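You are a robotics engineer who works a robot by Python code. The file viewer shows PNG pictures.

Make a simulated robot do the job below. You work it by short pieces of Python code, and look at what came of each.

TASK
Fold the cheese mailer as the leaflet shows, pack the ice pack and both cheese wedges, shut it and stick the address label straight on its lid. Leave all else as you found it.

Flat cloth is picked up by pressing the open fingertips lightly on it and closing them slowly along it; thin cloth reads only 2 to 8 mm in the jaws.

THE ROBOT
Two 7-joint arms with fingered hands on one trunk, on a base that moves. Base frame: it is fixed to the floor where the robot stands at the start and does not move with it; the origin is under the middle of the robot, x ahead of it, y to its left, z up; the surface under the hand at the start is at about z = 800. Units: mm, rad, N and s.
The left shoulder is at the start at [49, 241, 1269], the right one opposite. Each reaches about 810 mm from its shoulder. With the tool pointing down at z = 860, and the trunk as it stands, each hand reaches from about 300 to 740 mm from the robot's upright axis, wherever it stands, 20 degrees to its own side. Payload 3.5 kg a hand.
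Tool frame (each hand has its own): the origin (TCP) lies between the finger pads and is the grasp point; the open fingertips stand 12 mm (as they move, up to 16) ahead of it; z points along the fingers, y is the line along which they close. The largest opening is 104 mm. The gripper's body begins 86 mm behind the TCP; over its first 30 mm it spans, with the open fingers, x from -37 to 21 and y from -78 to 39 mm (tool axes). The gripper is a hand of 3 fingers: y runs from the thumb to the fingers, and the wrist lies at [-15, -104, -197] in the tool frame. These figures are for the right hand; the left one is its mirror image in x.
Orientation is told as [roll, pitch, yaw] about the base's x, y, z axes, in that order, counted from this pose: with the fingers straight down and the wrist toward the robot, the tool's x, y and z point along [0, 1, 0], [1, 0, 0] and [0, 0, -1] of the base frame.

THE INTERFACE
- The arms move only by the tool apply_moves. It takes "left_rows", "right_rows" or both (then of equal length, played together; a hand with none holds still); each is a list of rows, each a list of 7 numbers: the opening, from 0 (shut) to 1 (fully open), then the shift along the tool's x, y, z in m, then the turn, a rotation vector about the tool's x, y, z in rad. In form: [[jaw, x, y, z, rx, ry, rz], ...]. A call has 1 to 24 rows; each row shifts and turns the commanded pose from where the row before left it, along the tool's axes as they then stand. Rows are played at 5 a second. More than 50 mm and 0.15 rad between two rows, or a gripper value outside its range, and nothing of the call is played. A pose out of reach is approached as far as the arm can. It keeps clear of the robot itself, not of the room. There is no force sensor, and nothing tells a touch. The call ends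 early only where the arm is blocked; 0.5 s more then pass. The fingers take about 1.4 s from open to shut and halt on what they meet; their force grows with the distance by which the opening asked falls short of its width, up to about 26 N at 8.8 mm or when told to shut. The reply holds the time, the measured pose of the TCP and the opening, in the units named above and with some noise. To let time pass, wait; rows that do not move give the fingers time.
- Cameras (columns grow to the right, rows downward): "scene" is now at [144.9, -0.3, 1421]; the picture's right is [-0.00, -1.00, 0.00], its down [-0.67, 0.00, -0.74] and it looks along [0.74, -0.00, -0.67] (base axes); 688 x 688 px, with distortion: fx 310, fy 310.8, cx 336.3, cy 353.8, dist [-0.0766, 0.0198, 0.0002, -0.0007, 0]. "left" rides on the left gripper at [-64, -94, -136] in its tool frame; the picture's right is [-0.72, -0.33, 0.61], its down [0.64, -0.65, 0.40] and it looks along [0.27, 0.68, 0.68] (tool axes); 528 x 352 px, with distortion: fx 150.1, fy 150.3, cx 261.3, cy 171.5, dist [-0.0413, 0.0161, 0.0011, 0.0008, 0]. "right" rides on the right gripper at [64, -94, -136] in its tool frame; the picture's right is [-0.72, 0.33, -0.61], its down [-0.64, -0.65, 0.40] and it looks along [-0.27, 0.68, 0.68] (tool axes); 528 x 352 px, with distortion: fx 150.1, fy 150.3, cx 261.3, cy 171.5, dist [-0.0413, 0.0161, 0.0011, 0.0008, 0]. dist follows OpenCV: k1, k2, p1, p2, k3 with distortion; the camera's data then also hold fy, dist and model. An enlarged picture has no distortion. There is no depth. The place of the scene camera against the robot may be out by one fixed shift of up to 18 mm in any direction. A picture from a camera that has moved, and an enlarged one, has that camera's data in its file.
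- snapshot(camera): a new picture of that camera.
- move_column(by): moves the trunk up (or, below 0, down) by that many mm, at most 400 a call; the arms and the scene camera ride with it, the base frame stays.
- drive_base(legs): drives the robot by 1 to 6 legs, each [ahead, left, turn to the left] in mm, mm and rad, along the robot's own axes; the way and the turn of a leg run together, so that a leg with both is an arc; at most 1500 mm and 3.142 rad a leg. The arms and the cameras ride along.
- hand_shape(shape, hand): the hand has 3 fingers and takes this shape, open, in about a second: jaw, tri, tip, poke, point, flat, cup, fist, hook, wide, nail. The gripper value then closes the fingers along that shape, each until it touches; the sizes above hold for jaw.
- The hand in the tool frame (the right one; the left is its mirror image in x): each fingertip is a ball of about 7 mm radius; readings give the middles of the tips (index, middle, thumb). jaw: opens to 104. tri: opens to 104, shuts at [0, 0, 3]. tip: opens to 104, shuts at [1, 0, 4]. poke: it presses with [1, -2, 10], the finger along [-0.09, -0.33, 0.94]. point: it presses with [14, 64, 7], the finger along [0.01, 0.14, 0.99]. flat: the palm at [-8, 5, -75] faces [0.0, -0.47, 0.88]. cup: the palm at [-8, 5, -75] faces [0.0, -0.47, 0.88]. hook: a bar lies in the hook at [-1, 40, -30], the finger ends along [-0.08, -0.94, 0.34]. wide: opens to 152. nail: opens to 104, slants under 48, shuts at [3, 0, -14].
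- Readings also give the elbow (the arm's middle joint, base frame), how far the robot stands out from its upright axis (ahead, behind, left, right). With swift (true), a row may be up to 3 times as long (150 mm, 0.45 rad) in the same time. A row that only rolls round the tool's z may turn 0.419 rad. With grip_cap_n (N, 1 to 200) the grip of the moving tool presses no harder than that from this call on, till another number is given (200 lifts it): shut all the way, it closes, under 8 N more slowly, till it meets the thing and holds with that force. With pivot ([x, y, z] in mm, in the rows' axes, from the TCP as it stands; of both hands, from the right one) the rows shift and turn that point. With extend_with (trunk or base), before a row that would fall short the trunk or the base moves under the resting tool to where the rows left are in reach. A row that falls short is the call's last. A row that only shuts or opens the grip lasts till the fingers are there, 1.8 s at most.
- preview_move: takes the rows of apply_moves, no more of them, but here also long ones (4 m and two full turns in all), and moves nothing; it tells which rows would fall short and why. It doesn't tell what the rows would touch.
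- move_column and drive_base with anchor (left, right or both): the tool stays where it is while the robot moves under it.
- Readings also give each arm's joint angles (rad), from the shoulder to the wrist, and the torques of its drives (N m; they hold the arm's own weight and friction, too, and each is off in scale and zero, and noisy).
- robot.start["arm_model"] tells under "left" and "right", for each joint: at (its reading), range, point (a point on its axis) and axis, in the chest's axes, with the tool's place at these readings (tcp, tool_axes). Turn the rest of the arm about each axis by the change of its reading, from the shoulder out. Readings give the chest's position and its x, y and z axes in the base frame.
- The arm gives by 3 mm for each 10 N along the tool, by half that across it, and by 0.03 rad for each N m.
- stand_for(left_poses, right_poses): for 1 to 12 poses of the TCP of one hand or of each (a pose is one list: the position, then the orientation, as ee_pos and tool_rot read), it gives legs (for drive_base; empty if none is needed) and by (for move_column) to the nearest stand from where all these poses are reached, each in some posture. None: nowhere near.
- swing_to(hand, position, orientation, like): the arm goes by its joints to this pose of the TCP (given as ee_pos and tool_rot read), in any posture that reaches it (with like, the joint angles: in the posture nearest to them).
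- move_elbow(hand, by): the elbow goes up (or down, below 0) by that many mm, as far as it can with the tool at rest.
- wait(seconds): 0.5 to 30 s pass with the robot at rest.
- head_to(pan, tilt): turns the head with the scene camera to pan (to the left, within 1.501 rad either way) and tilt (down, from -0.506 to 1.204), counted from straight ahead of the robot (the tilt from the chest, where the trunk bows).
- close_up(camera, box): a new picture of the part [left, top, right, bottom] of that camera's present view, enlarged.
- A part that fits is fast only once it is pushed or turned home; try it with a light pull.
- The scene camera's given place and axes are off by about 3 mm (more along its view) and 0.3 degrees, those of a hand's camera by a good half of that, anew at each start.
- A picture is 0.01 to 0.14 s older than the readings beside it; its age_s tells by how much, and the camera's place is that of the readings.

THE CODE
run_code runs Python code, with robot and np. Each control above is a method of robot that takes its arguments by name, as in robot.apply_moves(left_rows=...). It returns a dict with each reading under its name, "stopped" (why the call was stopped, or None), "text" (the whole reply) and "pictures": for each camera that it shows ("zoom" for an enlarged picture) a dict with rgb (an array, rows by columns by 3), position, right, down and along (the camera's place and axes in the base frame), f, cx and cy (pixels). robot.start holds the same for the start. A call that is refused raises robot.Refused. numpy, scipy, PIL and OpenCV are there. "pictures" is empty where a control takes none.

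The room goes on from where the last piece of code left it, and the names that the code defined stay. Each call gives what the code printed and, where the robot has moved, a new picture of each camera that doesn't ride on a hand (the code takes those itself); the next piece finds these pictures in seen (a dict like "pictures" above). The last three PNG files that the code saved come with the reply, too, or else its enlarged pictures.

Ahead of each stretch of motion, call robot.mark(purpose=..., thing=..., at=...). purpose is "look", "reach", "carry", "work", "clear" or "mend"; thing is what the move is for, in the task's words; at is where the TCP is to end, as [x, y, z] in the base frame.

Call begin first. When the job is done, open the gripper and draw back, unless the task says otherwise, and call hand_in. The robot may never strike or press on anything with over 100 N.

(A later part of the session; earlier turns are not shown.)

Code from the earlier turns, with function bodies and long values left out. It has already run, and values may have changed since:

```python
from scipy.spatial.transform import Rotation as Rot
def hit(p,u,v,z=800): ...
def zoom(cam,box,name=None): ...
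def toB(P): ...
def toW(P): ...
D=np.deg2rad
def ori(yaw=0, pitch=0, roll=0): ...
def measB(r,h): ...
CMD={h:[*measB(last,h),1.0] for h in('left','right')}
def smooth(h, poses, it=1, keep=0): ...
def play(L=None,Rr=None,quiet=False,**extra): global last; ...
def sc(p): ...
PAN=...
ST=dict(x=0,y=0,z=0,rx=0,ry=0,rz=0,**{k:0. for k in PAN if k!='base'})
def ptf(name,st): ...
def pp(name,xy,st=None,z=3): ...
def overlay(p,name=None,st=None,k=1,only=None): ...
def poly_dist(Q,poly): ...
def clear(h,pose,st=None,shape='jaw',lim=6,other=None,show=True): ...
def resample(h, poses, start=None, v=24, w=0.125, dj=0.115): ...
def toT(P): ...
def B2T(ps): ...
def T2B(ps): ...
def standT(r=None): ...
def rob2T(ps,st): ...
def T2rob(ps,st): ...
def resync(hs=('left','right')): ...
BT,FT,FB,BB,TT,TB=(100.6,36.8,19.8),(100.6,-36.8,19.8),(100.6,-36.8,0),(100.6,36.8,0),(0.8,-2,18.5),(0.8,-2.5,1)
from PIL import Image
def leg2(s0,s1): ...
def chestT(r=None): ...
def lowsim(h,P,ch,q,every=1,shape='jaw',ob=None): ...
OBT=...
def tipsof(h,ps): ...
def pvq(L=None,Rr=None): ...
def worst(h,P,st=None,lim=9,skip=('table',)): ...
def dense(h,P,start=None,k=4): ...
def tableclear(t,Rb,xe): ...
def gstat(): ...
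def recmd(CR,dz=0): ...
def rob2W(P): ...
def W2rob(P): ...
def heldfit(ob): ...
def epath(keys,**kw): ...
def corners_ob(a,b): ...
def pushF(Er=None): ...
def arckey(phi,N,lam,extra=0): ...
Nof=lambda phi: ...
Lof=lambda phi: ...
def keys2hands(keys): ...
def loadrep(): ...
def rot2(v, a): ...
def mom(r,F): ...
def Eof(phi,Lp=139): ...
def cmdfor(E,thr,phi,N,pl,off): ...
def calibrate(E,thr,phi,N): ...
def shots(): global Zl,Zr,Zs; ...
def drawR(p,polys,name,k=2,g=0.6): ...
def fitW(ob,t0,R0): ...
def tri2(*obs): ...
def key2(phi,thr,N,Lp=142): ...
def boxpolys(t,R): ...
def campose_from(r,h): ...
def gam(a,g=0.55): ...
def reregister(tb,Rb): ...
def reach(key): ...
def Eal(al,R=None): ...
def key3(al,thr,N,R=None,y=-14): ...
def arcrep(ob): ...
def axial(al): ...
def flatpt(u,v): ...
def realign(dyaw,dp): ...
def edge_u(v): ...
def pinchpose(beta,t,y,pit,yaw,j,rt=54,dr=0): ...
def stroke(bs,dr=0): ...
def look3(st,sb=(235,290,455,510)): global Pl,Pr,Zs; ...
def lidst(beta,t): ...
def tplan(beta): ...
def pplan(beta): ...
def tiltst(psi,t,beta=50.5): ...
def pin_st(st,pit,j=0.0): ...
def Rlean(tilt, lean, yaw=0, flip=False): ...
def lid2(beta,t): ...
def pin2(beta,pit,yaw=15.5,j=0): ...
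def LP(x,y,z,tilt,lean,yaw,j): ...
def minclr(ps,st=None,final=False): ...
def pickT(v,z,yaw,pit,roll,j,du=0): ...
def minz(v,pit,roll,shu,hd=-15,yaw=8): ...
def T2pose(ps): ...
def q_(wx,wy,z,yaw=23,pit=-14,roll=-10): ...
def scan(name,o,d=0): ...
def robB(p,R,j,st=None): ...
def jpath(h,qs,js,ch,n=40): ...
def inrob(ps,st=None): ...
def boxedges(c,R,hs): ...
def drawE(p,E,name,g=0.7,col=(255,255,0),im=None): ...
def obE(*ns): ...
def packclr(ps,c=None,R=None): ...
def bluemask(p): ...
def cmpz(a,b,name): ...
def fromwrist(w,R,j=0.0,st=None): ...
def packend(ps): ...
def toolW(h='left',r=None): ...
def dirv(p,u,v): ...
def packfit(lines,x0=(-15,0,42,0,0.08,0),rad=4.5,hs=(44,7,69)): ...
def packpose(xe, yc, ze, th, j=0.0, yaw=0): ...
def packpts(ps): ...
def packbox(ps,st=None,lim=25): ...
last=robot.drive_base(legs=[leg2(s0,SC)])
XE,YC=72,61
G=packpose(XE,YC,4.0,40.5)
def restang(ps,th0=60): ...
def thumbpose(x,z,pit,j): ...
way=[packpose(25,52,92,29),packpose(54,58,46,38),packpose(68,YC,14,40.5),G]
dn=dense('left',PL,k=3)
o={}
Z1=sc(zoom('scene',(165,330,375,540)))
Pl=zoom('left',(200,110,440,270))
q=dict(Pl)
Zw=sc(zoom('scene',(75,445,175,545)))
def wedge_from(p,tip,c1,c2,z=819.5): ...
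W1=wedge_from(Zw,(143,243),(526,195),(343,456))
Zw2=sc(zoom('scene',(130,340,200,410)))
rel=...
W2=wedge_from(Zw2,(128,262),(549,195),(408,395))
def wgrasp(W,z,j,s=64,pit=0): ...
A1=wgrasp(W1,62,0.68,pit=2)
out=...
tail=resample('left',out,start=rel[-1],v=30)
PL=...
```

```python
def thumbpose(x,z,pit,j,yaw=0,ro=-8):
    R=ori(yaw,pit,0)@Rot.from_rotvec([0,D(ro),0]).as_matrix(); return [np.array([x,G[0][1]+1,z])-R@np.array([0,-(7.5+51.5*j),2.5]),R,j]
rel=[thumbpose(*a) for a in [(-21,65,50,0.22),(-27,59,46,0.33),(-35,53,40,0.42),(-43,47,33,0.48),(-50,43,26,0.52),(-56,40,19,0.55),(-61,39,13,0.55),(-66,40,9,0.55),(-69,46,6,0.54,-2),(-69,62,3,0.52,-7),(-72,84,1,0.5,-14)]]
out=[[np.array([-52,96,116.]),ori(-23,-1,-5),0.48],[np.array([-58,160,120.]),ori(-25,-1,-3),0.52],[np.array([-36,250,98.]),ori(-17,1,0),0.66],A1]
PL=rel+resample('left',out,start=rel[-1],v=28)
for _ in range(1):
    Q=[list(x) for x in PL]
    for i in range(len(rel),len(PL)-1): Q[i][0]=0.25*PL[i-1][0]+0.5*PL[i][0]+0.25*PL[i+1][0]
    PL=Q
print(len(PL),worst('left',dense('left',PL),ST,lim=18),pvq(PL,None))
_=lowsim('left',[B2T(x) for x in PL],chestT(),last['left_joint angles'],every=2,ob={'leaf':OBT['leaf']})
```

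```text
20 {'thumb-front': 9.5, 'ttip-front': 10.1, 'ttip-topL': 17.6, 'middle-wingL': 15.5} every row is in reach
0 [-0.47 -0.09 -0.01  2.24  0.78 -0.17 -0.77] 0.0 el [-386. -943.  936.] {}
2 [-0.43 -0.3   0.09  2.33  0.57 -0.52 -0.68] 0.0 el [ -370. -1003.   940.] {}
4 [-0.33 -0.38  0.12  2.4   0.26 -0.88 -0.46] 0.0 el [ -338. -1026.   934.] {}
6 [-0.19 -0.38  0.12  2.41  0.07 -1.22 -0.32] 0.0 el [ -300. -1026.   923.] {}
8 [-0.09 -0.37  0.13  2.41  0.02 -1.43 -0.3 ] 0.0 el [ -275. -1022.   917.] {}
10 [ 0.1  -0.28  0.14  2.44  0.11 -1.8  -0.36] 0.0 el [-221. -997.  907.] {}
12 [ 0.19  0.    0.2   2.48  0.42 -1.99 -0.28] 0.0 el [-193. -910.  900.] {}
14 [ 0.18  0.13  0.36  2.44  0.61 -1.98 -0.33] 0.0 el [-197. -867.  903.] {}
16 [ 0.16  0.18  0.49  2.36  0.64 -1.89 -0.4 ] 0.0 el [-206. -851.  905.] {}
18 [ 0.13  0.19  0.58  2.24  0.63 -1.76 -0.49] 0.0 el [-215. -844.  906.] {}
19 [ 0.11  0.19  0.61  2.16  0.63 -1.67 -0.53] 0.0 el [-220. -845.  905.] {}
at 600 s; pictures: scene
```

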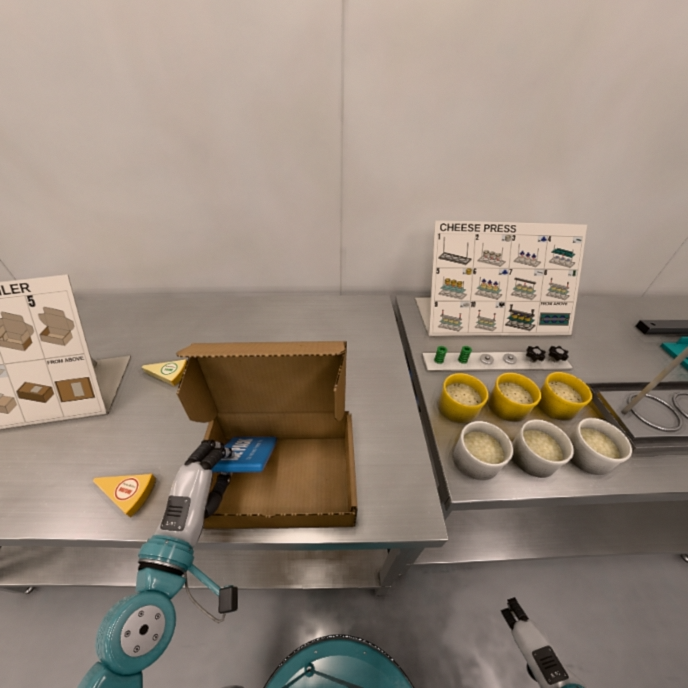

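```python
robot.mark(purpose='carry',thing='ice pack (let it down flat)',at=[float(x) for x in toW(PL[8][0])])
play(PL[:9],None)
Z1=sc(zoom('scene',(165,330,375,540))); overlay(Z1,'a.png',only=('front','back','topL','topR'))
Pl=zoom('left',(200,110,440,270)); q=dict(Pl); q['rgb']=gam(Pl['rgb'],0.7); overlay(q,'b.png',k=2,only=('front','back','topL'))
```

```text
left tcp [-33.79  77.12  51.1 ] err [ 0.36  1.81 -1.05] rot err deg [ 0.2  -0.25  0.27] gap 57.0 q [-0.01  0.5  -0.33  2.41  0.13 -1.36  0.64]
right tcp [-223.97 -455.05 -234.  ] err [ 0.02 -0.22 -0.1 ] rot err deg [-0.05  0.17 -0.17] gap 40.8 q [-0.52  0.52 -0.32  1.4   1.12  0.36 -0.95]
at 604 s; pictures: scene, a.png, b.png
```

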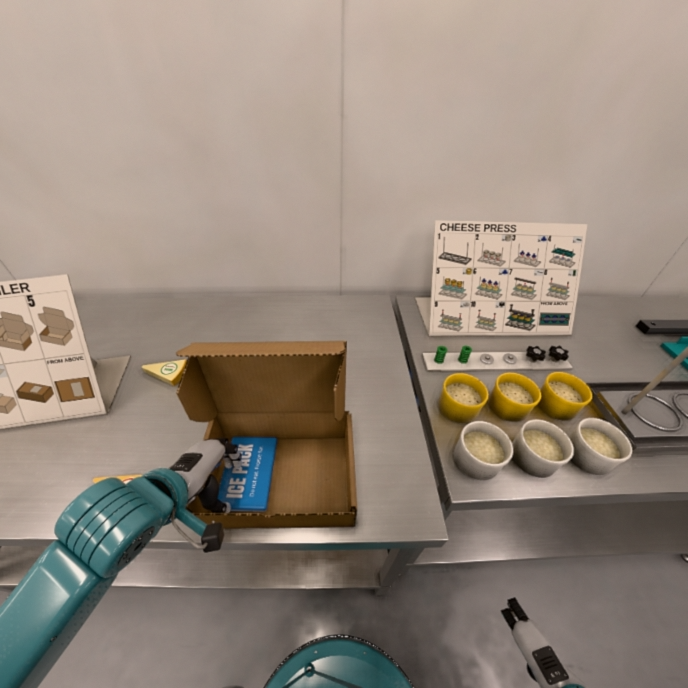

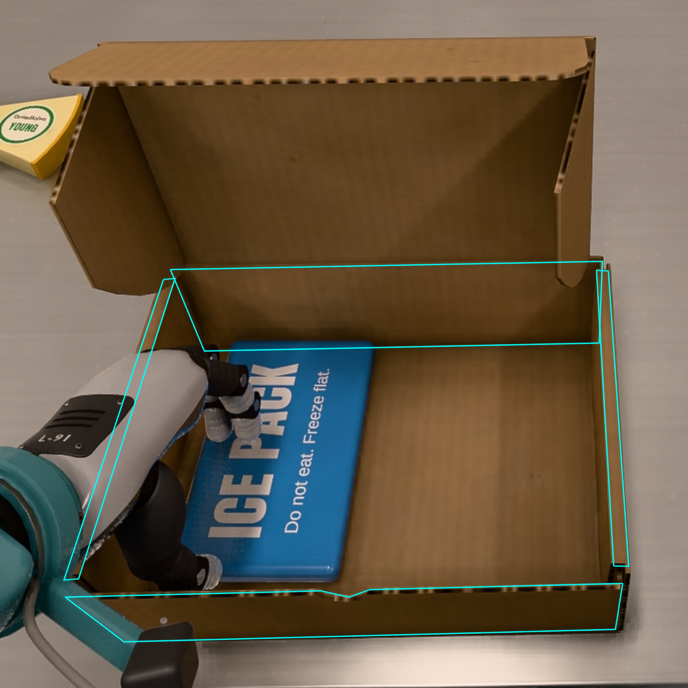

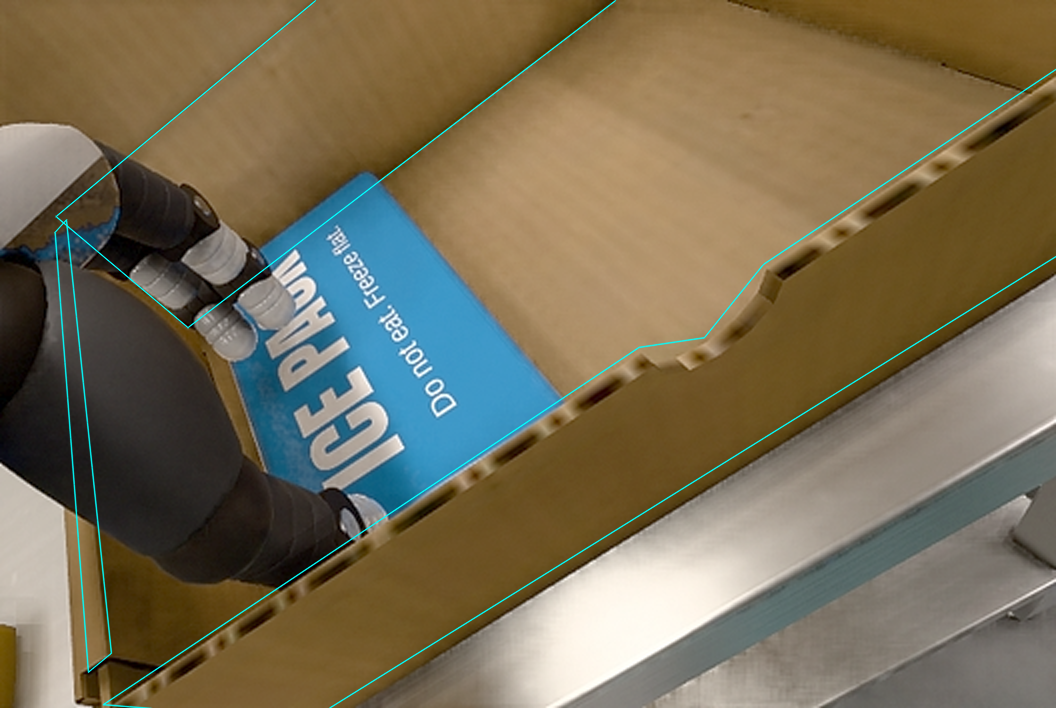

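```python
print('pack corners',[np.round(toB(hit(Z1,*uv,814))).tolist() for uv in ((374,340),(340,582),(230,342))])
robot.mark(purpose='reach',thing='cheese wedge 1',at=[float(x) for x in toW(wgrasp(W1,14,0.68)[0])])
print(pvq(PL[9:],None)); play(PL[9:],None)
Za=zoom('left',(200,150,380,270))
def wedgeE(W,z0=0):
    t,m,ax=W; n=np.array([-ax[1],ax[0],0]); P_=[t+ax*2,m+n*36.5,m-ax*5.5,m-n*36.5]; E=[]
    for i in range(4):
        a,b=P_[i].copy(),P_[(i+1)%4].copy()
        for z in (z0,z0+19.5): E.append((toT(toW([a[0],a[1],z])),toT(toW([b[0],b[1],z]))))
    return E
drawE(Za,wedgeE(W1),'a.png',g=0.8,col=(0,255,255))
Z1=sc(zoom('scene',(165,330,375,540))); overlay(Z1,'b.png',only=('front','back','topL','topR'))
```

```text
pack corners [[81.0, 16.0, 14.0], [-62.0, 17.0, 14.0], [82.0, 106.0, 14.0]]
every row is in reach
left tcp [-23.39 280.33  63.1 ] err [1.02 1.67 1.1 ] rot err deg [-0.06  0.01  0.22] gap 70.5 q [-0.23  0.81  0.34  2.15  0.9  -1.15  0.  ]
right tcp [-223.92 -455.18 -234.  ] err [ 0.07 -0.35 -0.1 ] rot err deg [-0.03  0.11  0.06] gap 40.8 q [-0.52  0.52 -0.32  1.4   1.12  0.36 -0.95]
at 606 s; pictures: scene, a.png, b.png
```

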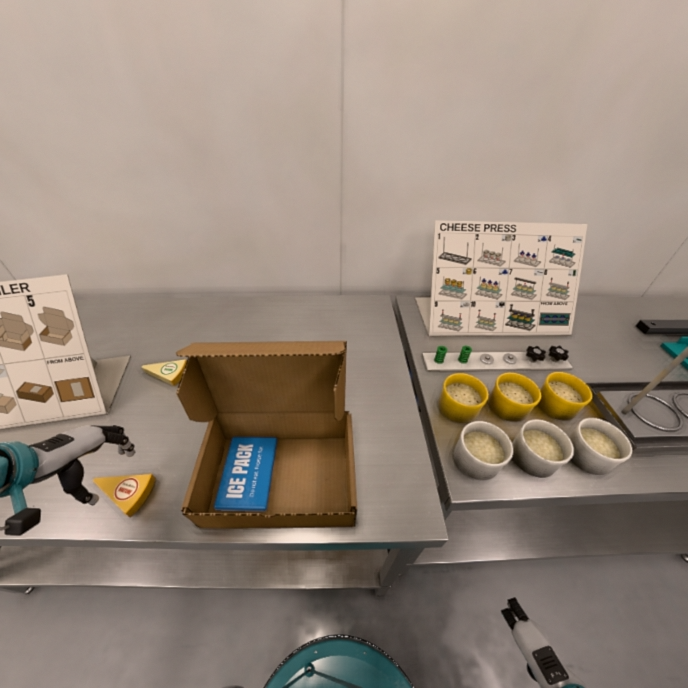

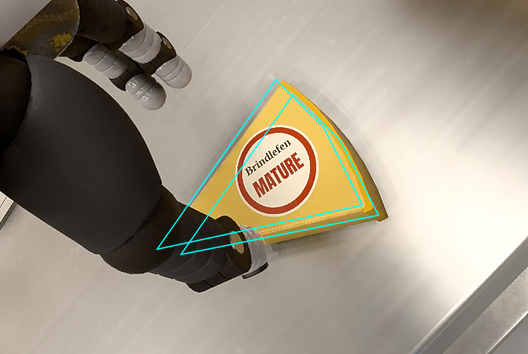

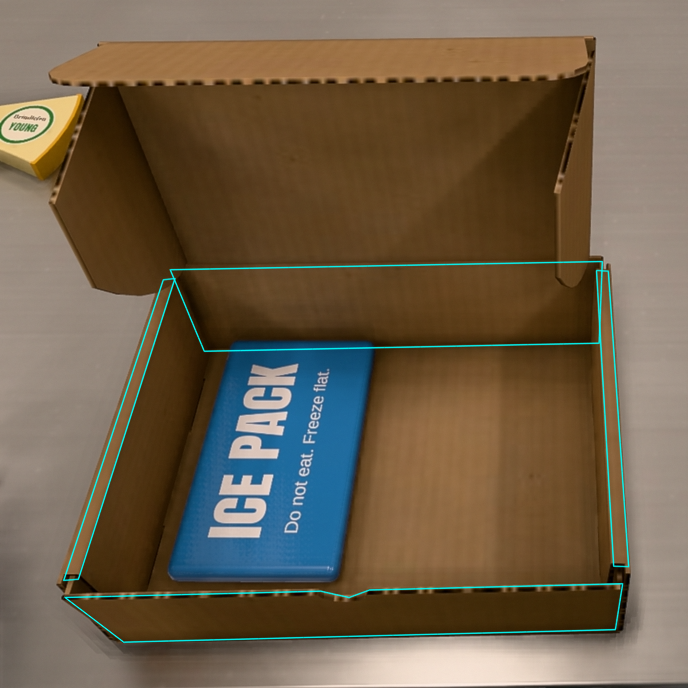

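```python
a,b=toB(hit(Za,283,80,819.5)),toB(hit(Za,368,209,819.5)); print(np.round(a,1),np.round(b,1),np.round((a+b)/2-W1[1],1))
d=(a+b)/2-W1[1]; d[2]=0; W1b=(W1[0]+d*0.8,W1[1]+d*0.8,W1[2])
Gw=wgrasp(W1b,14,0.64)
PL=[[Gw[0]+[0,0,z],Gw[1],j] for z,j in ((34,0.68),(18,0.68),(6,0.66),(0,0.62),(0,0.5))]+[[Gw[0],Gw[1],0.2]]
robot.mark(purpose='reach',thing='cheese wedge 1',at=[float(x) for x in toW(Gw[0])])
play(PL,None,quiet=True,grip_cap_n=14); gstat()
Za=zoom('left',(200,150,380,270)); Image.fromarray(gam(Za['rgb'],0.8)).save('a.png')
```

```text
[ -0.8 236.   19.5] [-70.5 255.1  19.5] [-3.3 -1.2  0. ]
left [[-5.6, 29.2, 3.4], [10.9, 24.7, 3.5], [-0.6, -29.7, 2.5]] 40.8 err [-0.8 -0.4  1.3] [-0.  -0.1  0.3] [-0.23  0.76  0.24  2.06  0.83 -1.08 -0.04]
right [[5.7, 26.5, 4.1], [-10.9, 28.0, 3.5], [0.1, -27.8, 2.6]] 40.8 err [-0.  -0.3 -0.1] [-0.   0.1  0.1] [-0.52  0.52 -0.32  1.4   1.12  0.36 -0.95]
at 610 s; pictures: scene, a.png
```

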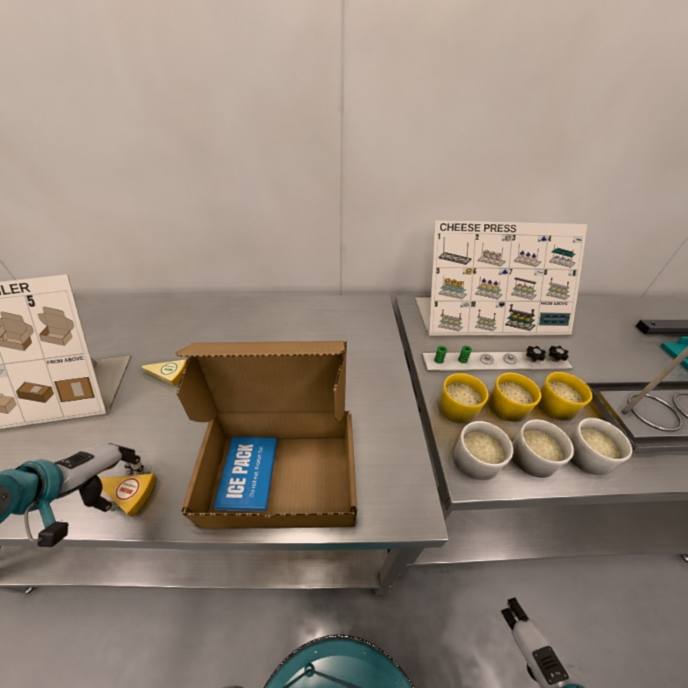

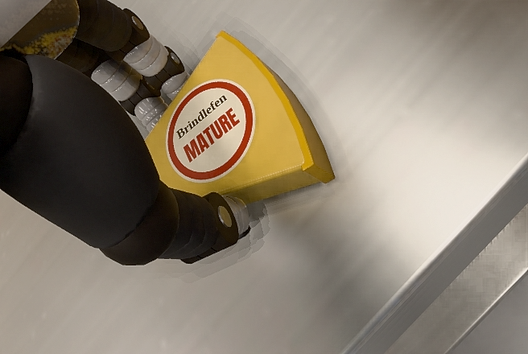

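```python
def wedgepts(ps):
    g=np.array([[x,y*(64-x)/100*36.8*0.92,z] for x in np.linspace(62,-38,8) for y in (-1,0,1) for z in (-3,11)]); return ps[0]+g@ps[1].T
def objbox(C,st=None,lim=25,r=3):
    st=st or ST; o={}
    for n in PAN:
        Rp,t=ptf(n,st); Q=(C-t)@Rp; d=(np.hypot(poly_dist(Q[:,:2],PAN[n][2]),np.maximum(np.abs(Q[:,2]-1.5)-1.5,0))-r).min()
        if d<lim and n[:2] not in('fe','be','si'): o[n]=round(float(d))
    return o
def checkcarry(PL,j=0.39):
    dn=[[x[0],x[1],j] for x in dense('left',PL,k=3)]; o={}
    for x in dn:
        for k,v in objbox(wedgepts(x)).items(): o[k]=min(o.get(k,99),v)
    print(len(PL),worst('left',dn,ST,lim=20),'wedge',o,pvq(PL,None))
def WP(x,y,z,yaw,j=0.2,pit=0): return [np.array([x,y,z],float),ori(yaw,pit,0),j]
Gw=CMD['left']; END=WP(-8,-33,18.5,-55)
way=[[Gw[0]+[-2,0,16],Gw[1],0.2],WP(-42,262,85,-22),WP(-55,205,126,-32),WP(-58,120,128,-40),WP(-45,35,124,-50),WP(-16,-25,108,-55),WP(-8,-33,62,-55),WP(-8,-33,30,-55)]
PL=smooth('left',resample('left',way,v=28),2)+[WP(-8,-33,22,-55),END]
PL=[[Gw[0]+[0,0,6],Gw[1],0.2]]+PL
checkcarry(PL); print(np.round(wedgepts(END)[:,:2].min(0)),np.round(wedgepts(END)[:,:2].max(0)))
```

```text
20 {'mtip-base': 4.5, 'ttip-base': 5.7, 'itip-base': 5.0, 'index-base': 10.5, 'middle-base': 10.5, 'thumb-base': 11.2} wedge {'front': 18, 'base': 2} every row is in reach
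[-59. -83.] [43.  3.]
at 610 s; pictures: scene
```

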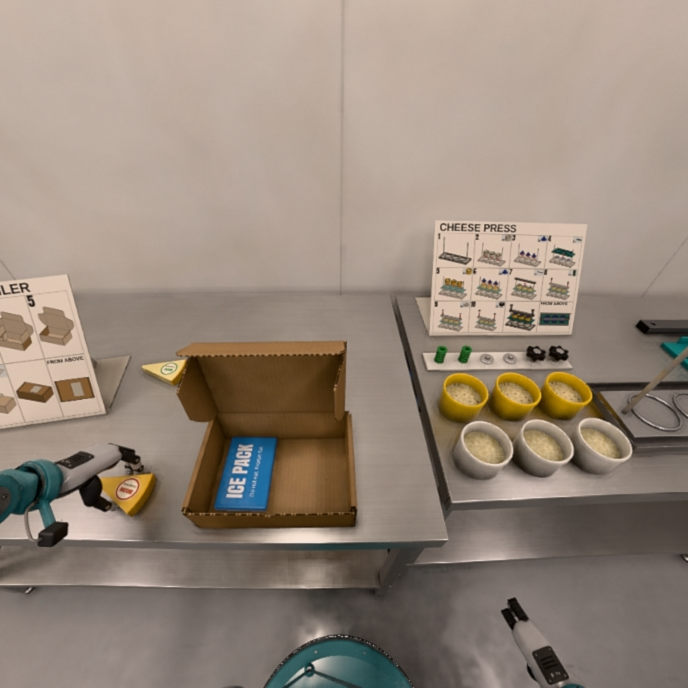

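```python
robot.mark(purpose='carry',thing='cheese wedge 1',at=[float(x) for x in toW(END[0])])
play(PL,None)
Z1=sc(zoom('scene',(165,330,375,540))); overlay(Z1,'b.png',only=('front','back','topL','topR'))
Za=zoom('left',(200,140,380,260)); Image.fromarray(gam(Za['rgb'],0.7)).save('a.png')
```

```text
left tcp [ -9.02 -32.23  19.  ] err [-1.02  0.77  0.5 ] rot err deg [-0.01 -0.29  0.43] gap 40.5 q [ 0.48  0.49 -0.71  2.    0.67 -1.25 -0.06]
right tcp [-223.92 -455.18 -234.  ] err [ 0.07 -0.35 -0.1 ] rot err deg [-0.03  0.11  0.06] gap 40.8 q [-0.52  0.52 -0.32  1.4   1.12  0.36 -0.95]
at 614 s; pictures: scene, b.png, a.png
```

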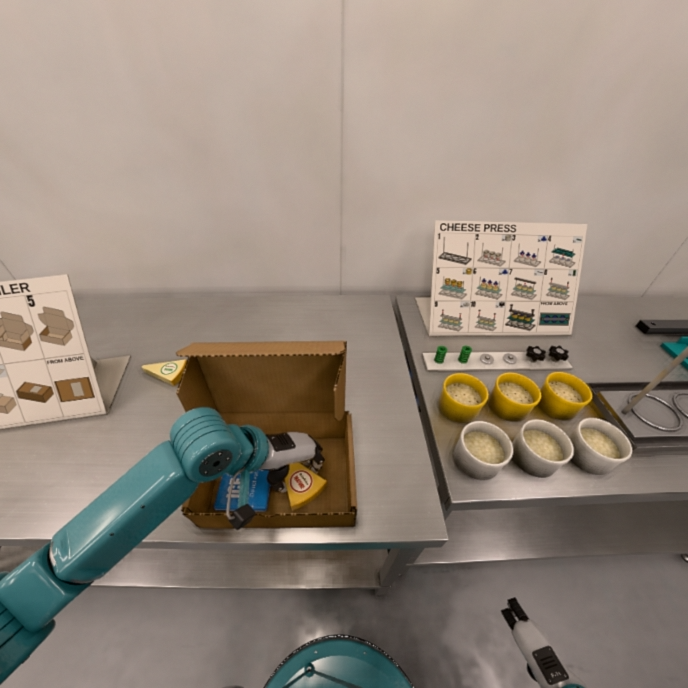

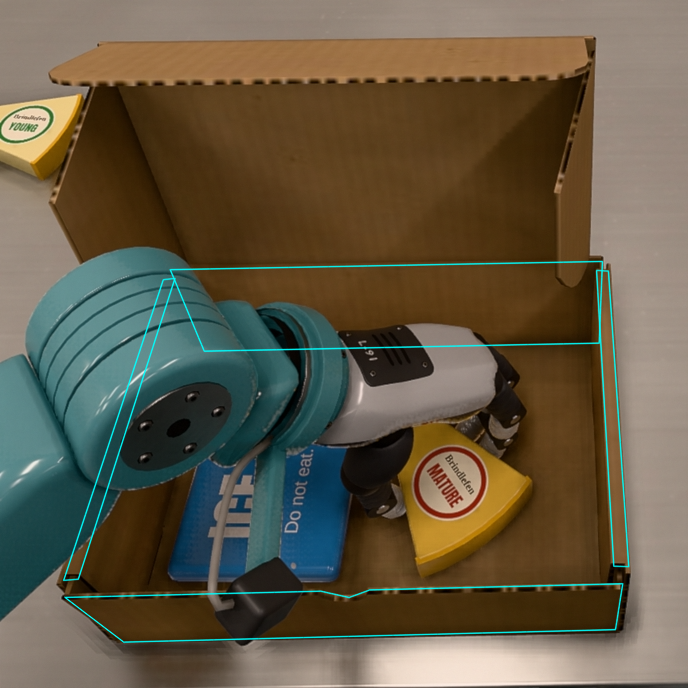

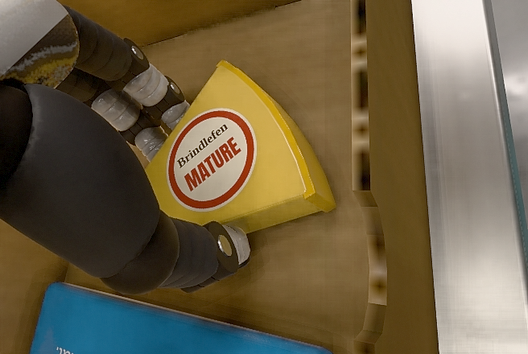

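```python
way=[WP(-8,-33,50,-55,0.58),WP(-20,-22,100,-53,0.58),WP(-60,25,126,-48,0.6)]
PL=[WP(-8,-33,18.5,-55,0.58)]+smooth('left',resample('left',way,start=WP(-8,-33,18.5,-55,0.58),v=26),1)
print(worst('left',dense('left',PL[1:],start=PL[0]),ST,lim=18),pvq(PL,None))
s0=standT(); SD=(-309,-1026,0.); Lr=T2rob(B2T(PL[-1]),s0)
print([clear('left',T2B(rob2T(Lr,(s0[0]+2*t,s0[1]+130*t,s0[2]))),ST,lim=30,show=False) for t in (0.3,0.6,0.8,1)])
for pit in (0,4):
    ps=wgrasp(W2,14,0.68,pit=pit); r=T2rob(B2T(ps),SD); print(pit,pvq([robB(r[0]+[0,0,800],r[1],0.68)],None)[:150])
```

```text
{'mtip-base': 10.7, 'itip-base': 11.2, 'ttip-base': 11.9, 'index-base': 16.7, 'middle-base': 16.7, 'thumb-base': 17.4} every row is in reach
[{}, {}, {}, {'middle-wingL': 25.4}]
0 every row is in reach
4 every row is in reach
at 614 s; pictures: scene
```

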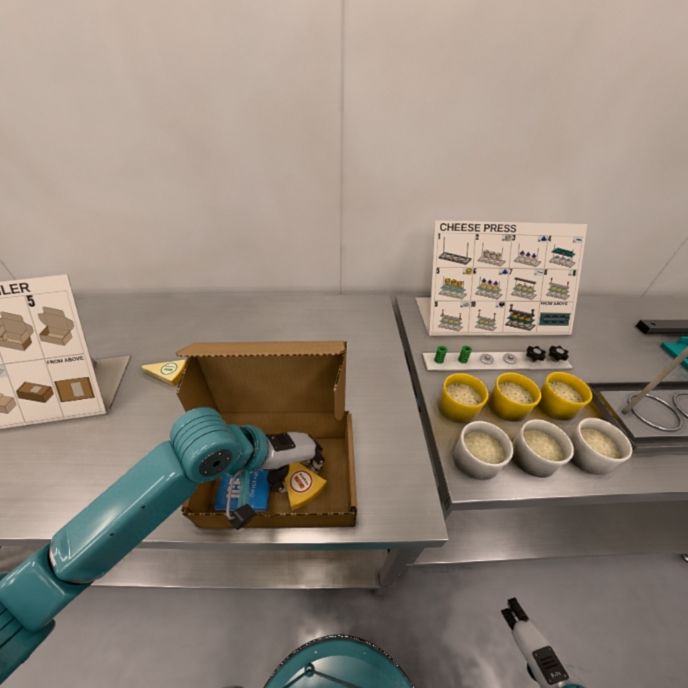

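```python
robot.mark(purpose='clear',thing='cheese wedge 1',at=[float(x) for x in toW(PL[-1][0])])
play(PL,None,quiet=True)
robot.mark(purpose='reach',thing='cheese wedge 2',at=[float(x) for x in toW(wgrasp(W2,14,0.68)[0])])
last=robot.drive_base(legs=[leg2(standT(),SD)]); print(last['stopped'],np.round(standT(),1)); resync(); print(np.round(CMD['left'][0]))
Z1=sc(zoom('scene',(235,330,445,540))); overlay(Z1,'b.png',only=('front','back','topL','topR','lid'))
Zw2=sc(zoom('scene',(185,335,255,405))); drawE(Zw2,wedgeE(W2),'a.png',g=0.9,col=(0,255,255))
```

```text
None [ -304.4 -1024.1     0.1]
[-56. 160. 124.]
at 618 s; pictures: scene, b.png, a.png
```

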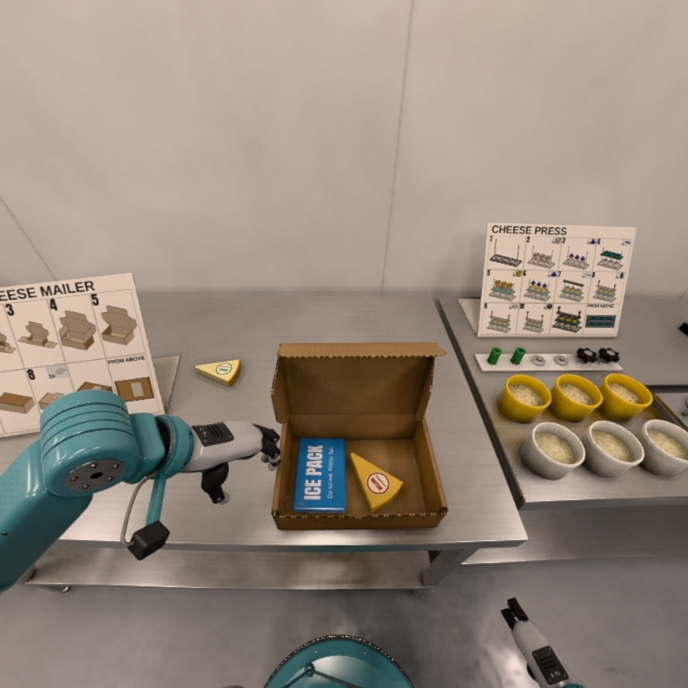

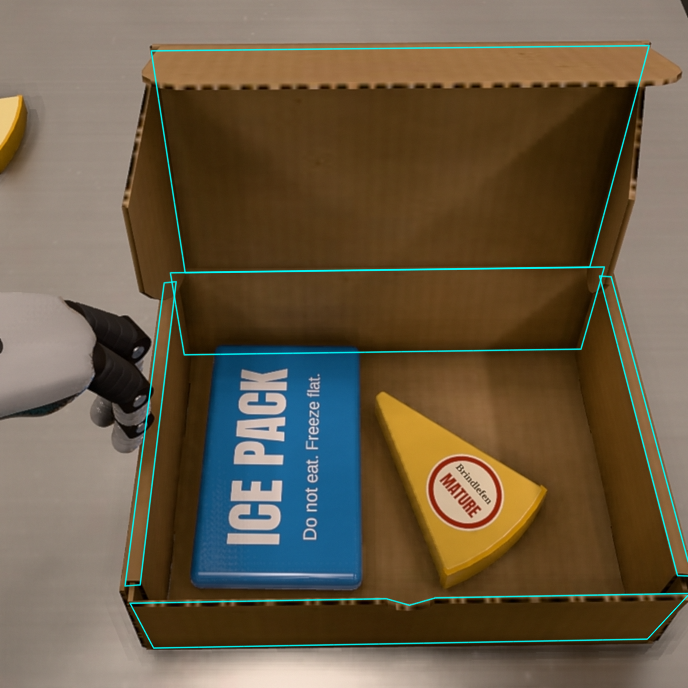

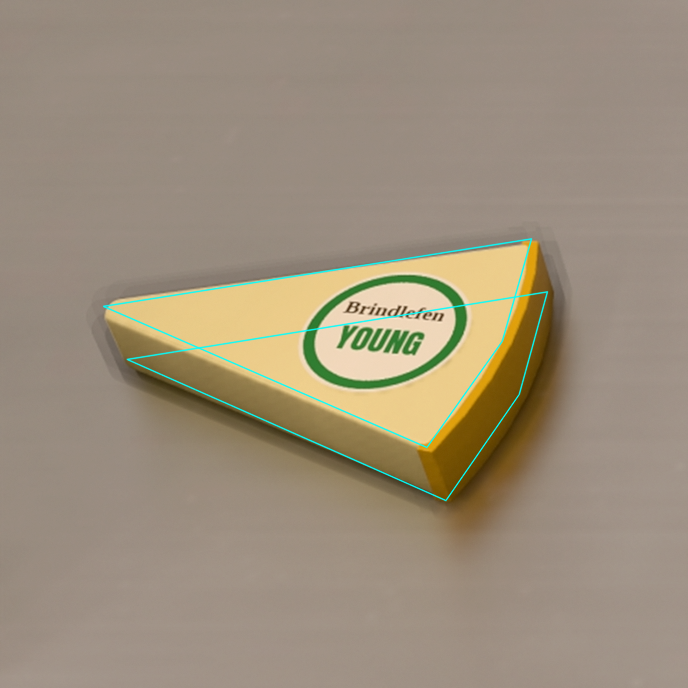

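```python
dd=np.array([-3.,-1.5,0]); W2b=(W2[0]+dd,W2[1]+dd,W2[2]); A2=wgrasp(W2b,52,0.68,pit=2)
way=[WP(-35,235,115,-36,0.64),WP(60,285,95,-22,0.68,2),WP(200,303,72,-10,0.68,2),A2]
PL=smooth('left',resample('left',way,v=36),2)
print(len(PL),worst('left',dense('left',PL),ST,lim=30),pvq(PL,None))
_=lowsim('left',[B2T(x) for x in PL],chestT(),last['left_joint angles'],every=3,ob={'leaf':OBT['leaf']})
play(PL,None)
Za=zoom('left',(200,150,380,270)); drawE(Za,wedgeE(W2b),'a.png',g=0.8,col=(0,255,255))
```

```text
12 {'itip-topL': 29.5, 'middle-wingL': 26.1} every row is in reach
0 [ 0.39  0.73 -0.4   2.43  0.82 -1.51  0.2 ] 0.0 el [-154. -592.  983.] {}
3 [ 0.33  0.78 -0.26  2.24  0.8  -1.38  0.2 ] 0.0 el [-168. -577.  991.] {}
6 [ 0.52  0.66 -0.32  1.89  0.68 -1.32  0.18] 0.0 el [-121. -606.  986.] {'leaf': ('flange', 40)}
9 [ 0.78  0.49 -0.4   1.42  0.58 -1.2   0.12] 0.0 el [ -54. -652. 1001.] {'leaf': ('fore', 10)}
11 [ 1.    0.35 -0.44  0.95  0.56 -1.02  0.01] 0.0 el [  -4. -691. 1034.] {'leaf': ('fore', 9)}
left tcp [267.85 308.45  51.7 ] err [-0.31  0.65 -0.3 ] rot err deg [ 0.08  0.16 -0.  ] gap 73.0 q [ 1.    0.36 -0.45  0.95  0.56 -1.02  0.01]
right tcp [-216.18 -320.22 -235.  ] err [ 0.06  0.41 -0.2 ] rot err deg [0. 0. 0.] gap 40.8 q [-0.52  0.52 -0.32  1.4   1.12  0.36 -0.94]
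at 621 s; pictures: scene, a.png
```

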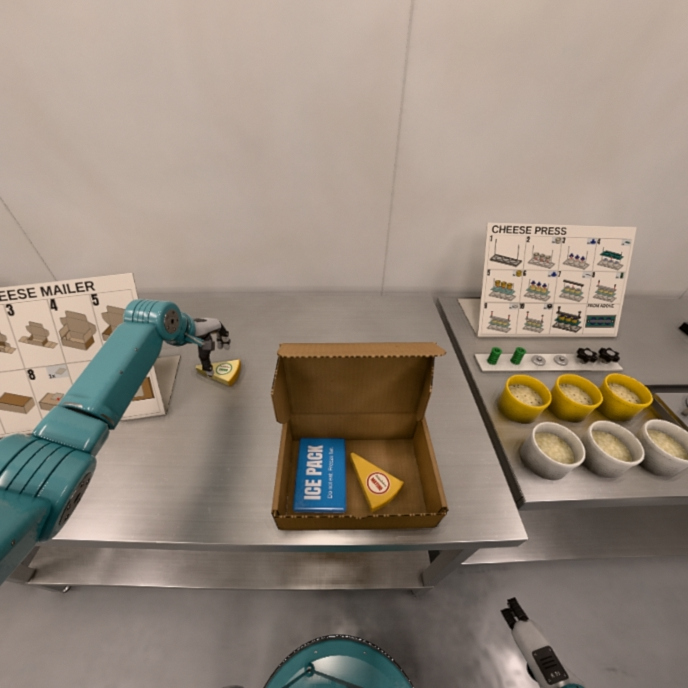

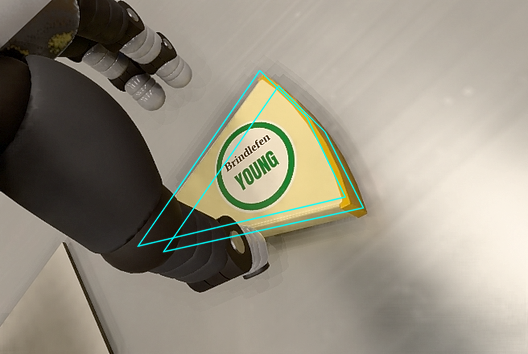

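```python
a,b=toB(hit(Za,262,71,819.5)),toB(hit(Za,345,207,819.5)); d=(a+b)/2-W2b[1]; d[2]=0; print(np.round(d,1))
W2c=(W2b[0]+d*0.8,W2b[1]+d*0.8,W2b[2]); Gw=wgrasp(W2c,15,0.64,pit=1)
PL=[[Gw[0]+[0,0,z],Gw[1],j] for z,j in ((22,0.68),(8,0.67),(0,0.62),(0,0.5))]+[[Gw[0],Gw[1],0.2]]
play(PL,None,quiet=True,grip_cap_n=14); gstat(); print(np.round(measB(last,'left')[0],1))
Za=zoom('left',(200,150,380,270)); Image.fromarray(gam(Za['rgb'],0.8)).save('a.png')
END=WP(-8,57,32.5,-45,0.2,1)
way=[[Gw[0]+[-6,0,20],Gw[1],0.2],WP(190,300,72,-12),WP(60,285,100,-25),WP(-40,230,124,-40),WP(-62,150,128,-48),WP(-48,72,124,-48),WP(-18,57,100,-45),WP(-8,57,66,-45,0.2,1),WP(-8,57,44,-45,0.2,1)]
PL=[[Gw[0]+[0,0,6],Gw[1],0.2]]+smooth('left',resample('left',way,v=32),2)+[WP(-8,57,36,-45,0.2,1),END]
checkcarry(PL); print(np.round(wedgepts(END)[:,:2].min(0)),np.round(wedgepts(END)[:,:2].max(0)))
```

```text
[-2.2  1.   0. ]
left [[-6.1, 31.0, 3.3], [10.8, 26.1, 4.0], [0.3, -33.4, 2.9]] 45.5 err [-0.3  0.9 -0.4] [-0.   0.1  0.1] [ 0.99  0.33 -0.45  0.82  0.57 -0.92 -0.04]
right [[5.7, 26.5, 4.1], [-10.9, 28.0, 3.5], [0.1, -27.8, 2.6]] 40.8 err [ 0.2  0.3 -0.2] [ 0.  -0.1  0. ] [-0.52  0.52 -0.32  1.4   1.12  0.36 -0.94]
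[266.1 309.5  14.6]
23 {'mtip-base': 19.0, 'ttip-base': 19.2, 'itip-base': 19.5} wedge {'topL': 11, 'inL': 10, 'front': 11, 'base': 15} every row is in reach
[-59.   6.] [ 36. 101.]
at 624 s; pictures: scene, a.png
```

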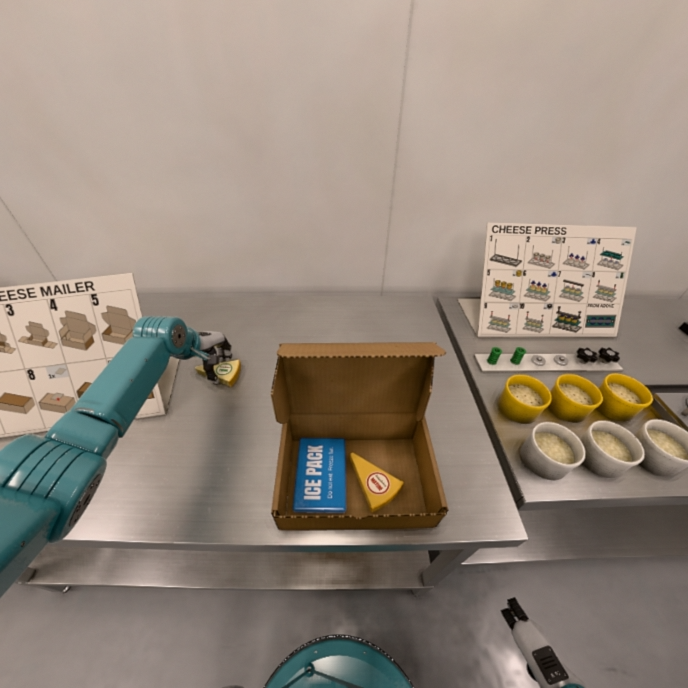

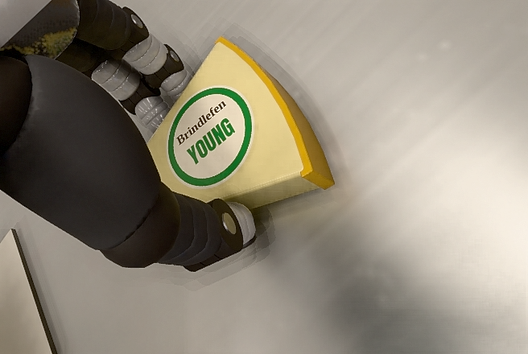

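```python
END=WP(-6,56,32.5,-47,0.2,1)
way=[[Gw[0]+[-6,0,20],Gw[1],0.2],WP(190,300,72,-12),WP(60,285,102,-25),WP(-40,235,128,-40),WP(-62,150,132,-50),WP(-54,70,132,-52),WP(-24,50,126,-50),WP(-6,53,92,-48,0.2,1),WP(-6,56,46,-47,0.2,1)]
PL=[[Gw[0]+[0,0,6],Gw[1],0.2]]+smooth('left',resample('left',way,v=33),1)+[WP(-6,56,37,-47,0.2,1),END]
checkcarry(PL,0.44)
```

```text
23 {'mtip-base': 19.0, 'ttip-base': 19.2, 'itip-base': 19.5} wedge {'wingL': 24, 'front': 21, 'topL': 23, 'inL': 19, 'base': 15} every row is in reach
at 624 s; pictures: scene
```

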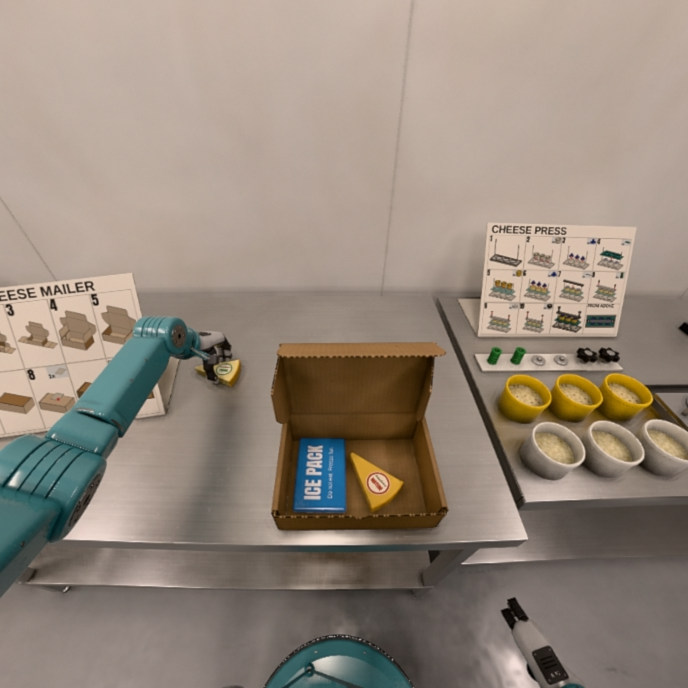

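```python
robot.mark(purpose='carry',thing='cheese wedge 2',at=[float(x) for x in toW(END[0])])
play(PL,None)
Z1=sc(zoom('scene',(235,330,445,540))); overlay(Z1,'b.png',only=('front','back','topL','topR'))
Za=zoom('left',(200,140,380,260)); Image.fromarray(gam(Za['rgb'],0.7)).save('a.png')
```

```text
left tcp [-6.43 56.2  33.2 ] err [-0.43  0.2   0.7 ] rot err deg [-0.01  0.3   0.16] gap 41.3 q [ 0.52  0.37 -0.81  2.02  0.47 -1.33  0.17]
right tcp [-216.03 -320.38 -235.  ] err [ 0.2   0.24 -0.2 ] rot err deg [0. 0. 0.] gap 40.8 q [-0.52  0.52 -0.32  1.39  1.12  0.36 -0.94]
at 629 s; pictures: scene, b.png, a.png
```

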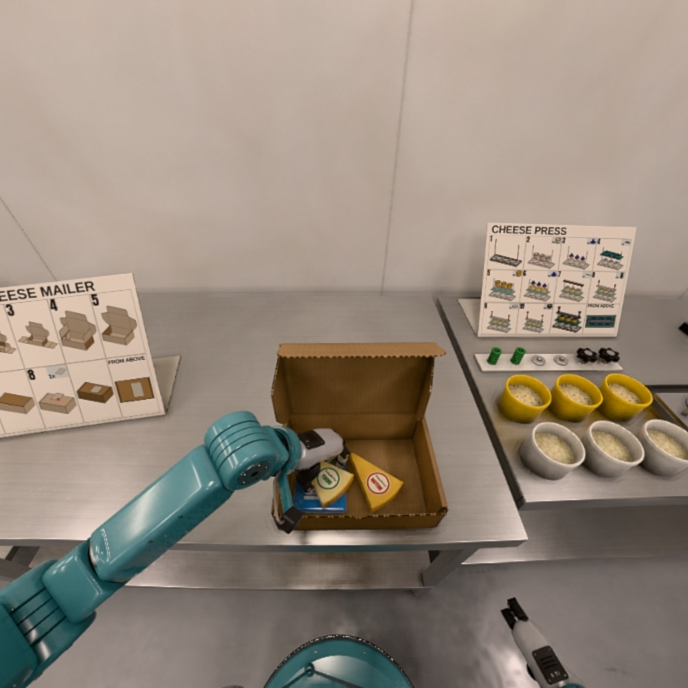

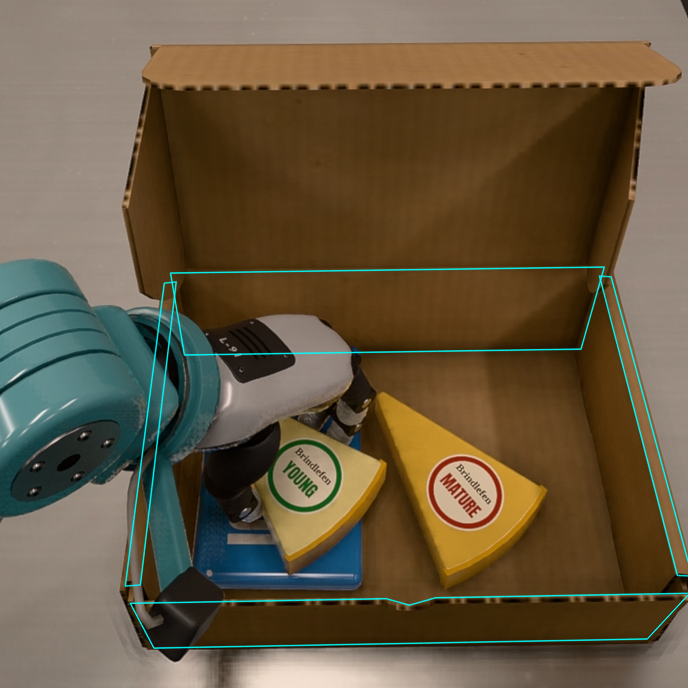

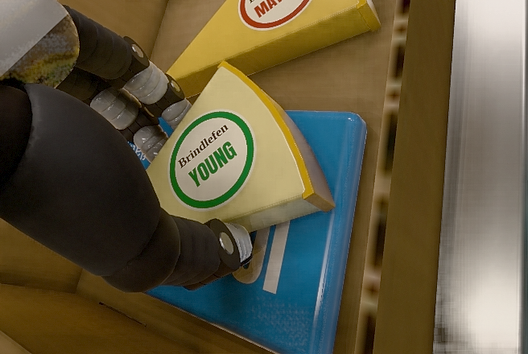

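```python
def cst(beta,t): return dict(ST,lid=180-ST['back']-beta,tuck=t)
def Rcl(pit,lean): return ori(0,pit,0)@Rot.from_rotvec([0,D(-lean),0]).as_matrix()
def thumbon(beta,t,rt,pit,lean,j,y=0,gap=0):
    st=cst(beta,t); c=pp('tuck',[(331+rt,y,-7.3-gap)],st); R=Rcl(pit,lean)
    return [c-R@np.array([0,-(7.5+51.5*j),2.5]),R,j],st
print(ST['back'],180-ST['back']-ST['lid'],ST['tuck'])
KEY=[(92.6,64,50,8),(80,72,49,12),(65,81,48,19),(50,91,46,28),(38,99,44,37),(29,104,43,44),(24,103,42,47),(20,100,42,48)]
for b,t,rt,pit in KEY:
    ps,st=thumbon(b,t,rt,pit,15,0.5); o=clear('left',ps,st,lim=12,show=False)
    print(b,t,np.round(ps[0]),'tip',np.round(pp('tuck',[(407,0,0)],st))[[0,2]],'thumb',np.round(tipsof('left',ps)[2])[[0,2]],o)
for st_ in ((-304,-1024,0),(-400,-1050,0),(-420,-1080,0)):
    seq=[]
    for ps in [WP(-40,50,130,-40,0.5),WP(-60,20,330,-15,0.5,10)]+[thumbon(b,t,rt,pit,15,0.5)[0] for b,t,rt,pit in KEY]+[[np.array([-95,0,75.]),Rcl(25,15),0.7]]:
        r=T2rob(B2T(ps),st_); seq.append(robB(r[0]+[0,0,800],r[1],0.5))
    print(st_,pvq(seq,None)[:170])
```

```text
87.4603412939258 92.68382956199753 63.77971015036549
92.6 64 [ 89.   1. 286.] tip [ 30. 285.] thumb [ 56. 279.] {'thumb-tuck': 4.3, 'ttip-tuck': 0.0}
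80 72 [ 45.   1. 270.] tip [-15. 257.] thumb [ 12. 260.] {'thumb-tuck': 5.0, 'ttip-tuck': -0.0}
65 81 [  1.   1. 240.] tip [-54. 213.] thumb [-30. 227.] {'mtip-lid': 11.8, 'thumb-tuck': 5.3, 'ttip-tuck': 0.0}
50 91 [-29.   1. 203.] tip [-75. 160.] thumb [-58. 185.] {'mtip-lid': 9.5, 'itip-lid': 10.5, 'thumb-tuck': 5.2, 'ttip-tuck': -0.0}
38 99 [-45.   1. 172.] tip [-79. 119.] thumb [-70. 150.] {'mtip-lid': 9.8, 'itip-lid': 11.1, 'thumb-tuck': 4.9, 'ttip-tuck': 0.0}
29 104 [-52.   1. 149.] tip [-76.  90.] thumb [-75. 123.] {'mtip-lid': 10.0, 'itip-lid': 11.4, 'thumb-tuck': 4.6, 'ttip-tuck': -0.0}
24 103 [-57.   1. 137.] tip [-77.  76.] thumb [-78. 110.] {'mtip-lid': 10.1, 'itip-lid': 11.7, 'thumb-tuck': 4.5, 'ttip-tuck': -0.0}
20 100 [-61.   1. 126.] tip [-80.  65.] thumb [-82.  99.] {'mtip-lid': 8.7, 'itip-lid': 10.5, 'thumb-tuck': 4.5, 'ttip-tuck': -0.0}
(-304, -1024, 0) left hand would fall short: row 6, 7, 8, 9, 10, 11 (row 6: the arm would meet the robot's body; short by 12.0 mm and 0.035 rad; the last pose is in reach with the trunk m
(-400, -1050, 0) every row is in reach
(-420, -1080, 0) every row is in reach
at 629 s; pictures: scene
```

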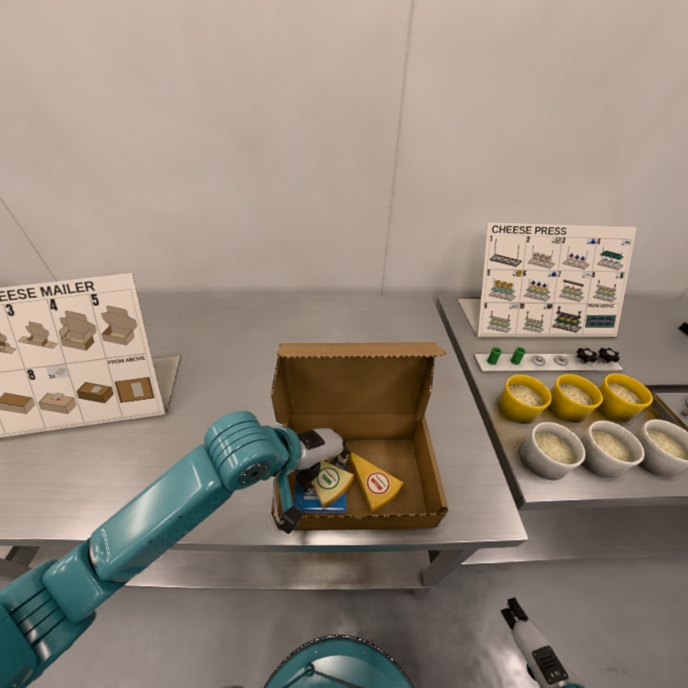

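```python
e0=CMD['left']; st0=[e0[0],e0[1],0.58]
way=[WP(-6,56,64,-47,0.58,1),WP(-14,54,120,-44,0.56,2),WP(-22,52,165,-36,0.52,4)]
PL=[st0]+smooth('left',resample('left',way,start=st0,v=28),1)
print(worst('left',dense('left',PL[1:],start=PL[0]),ST,lim=18),pvq(PL,None))
robot.mark(purpose='clear',thing='cheese wedge 2',at=[float(x) for x in toW(PL[-1][0])])
play(PL,None,quiet=True)
SE=(-412,-1060,0.)
robot.mark(purpose='reach',thing='mailer lid (shut it)',at=[float(x) for x in toW(thumbon(92.6,64,50,8,15,0.5)[0][0])])
last=robot.drive_base(legs=[leg2(standT(),SE)]); print(last['stopped'],np.round(standT(),1)); resync(); print(np.round(CMD['left'][0]))
Z1=sc(zoom('scene',(240,285,440,485))); Image.fromarray(gam(Z1['rgb'],0.7)).save('a.png'); overlay(Z1,'b.png',only=('front','back','topL','topR','lid','tuck','wingL','wingR'))
Pl=robot.snapshot(camera='left')['pictures']['left']; q=dict(Pl); q['rgb']=gam(Pl['rgb'],0.8); overlay(q,'c.png',k=2,only=('front','back','lid','topL','topR','tuck'))
```

```text
{} every row is in reach
None [ -413.6 -1063.5     0. ]
[-132.   17.  166.]
at 633 s; pictures: scene, a.png, b.png, c.png
```

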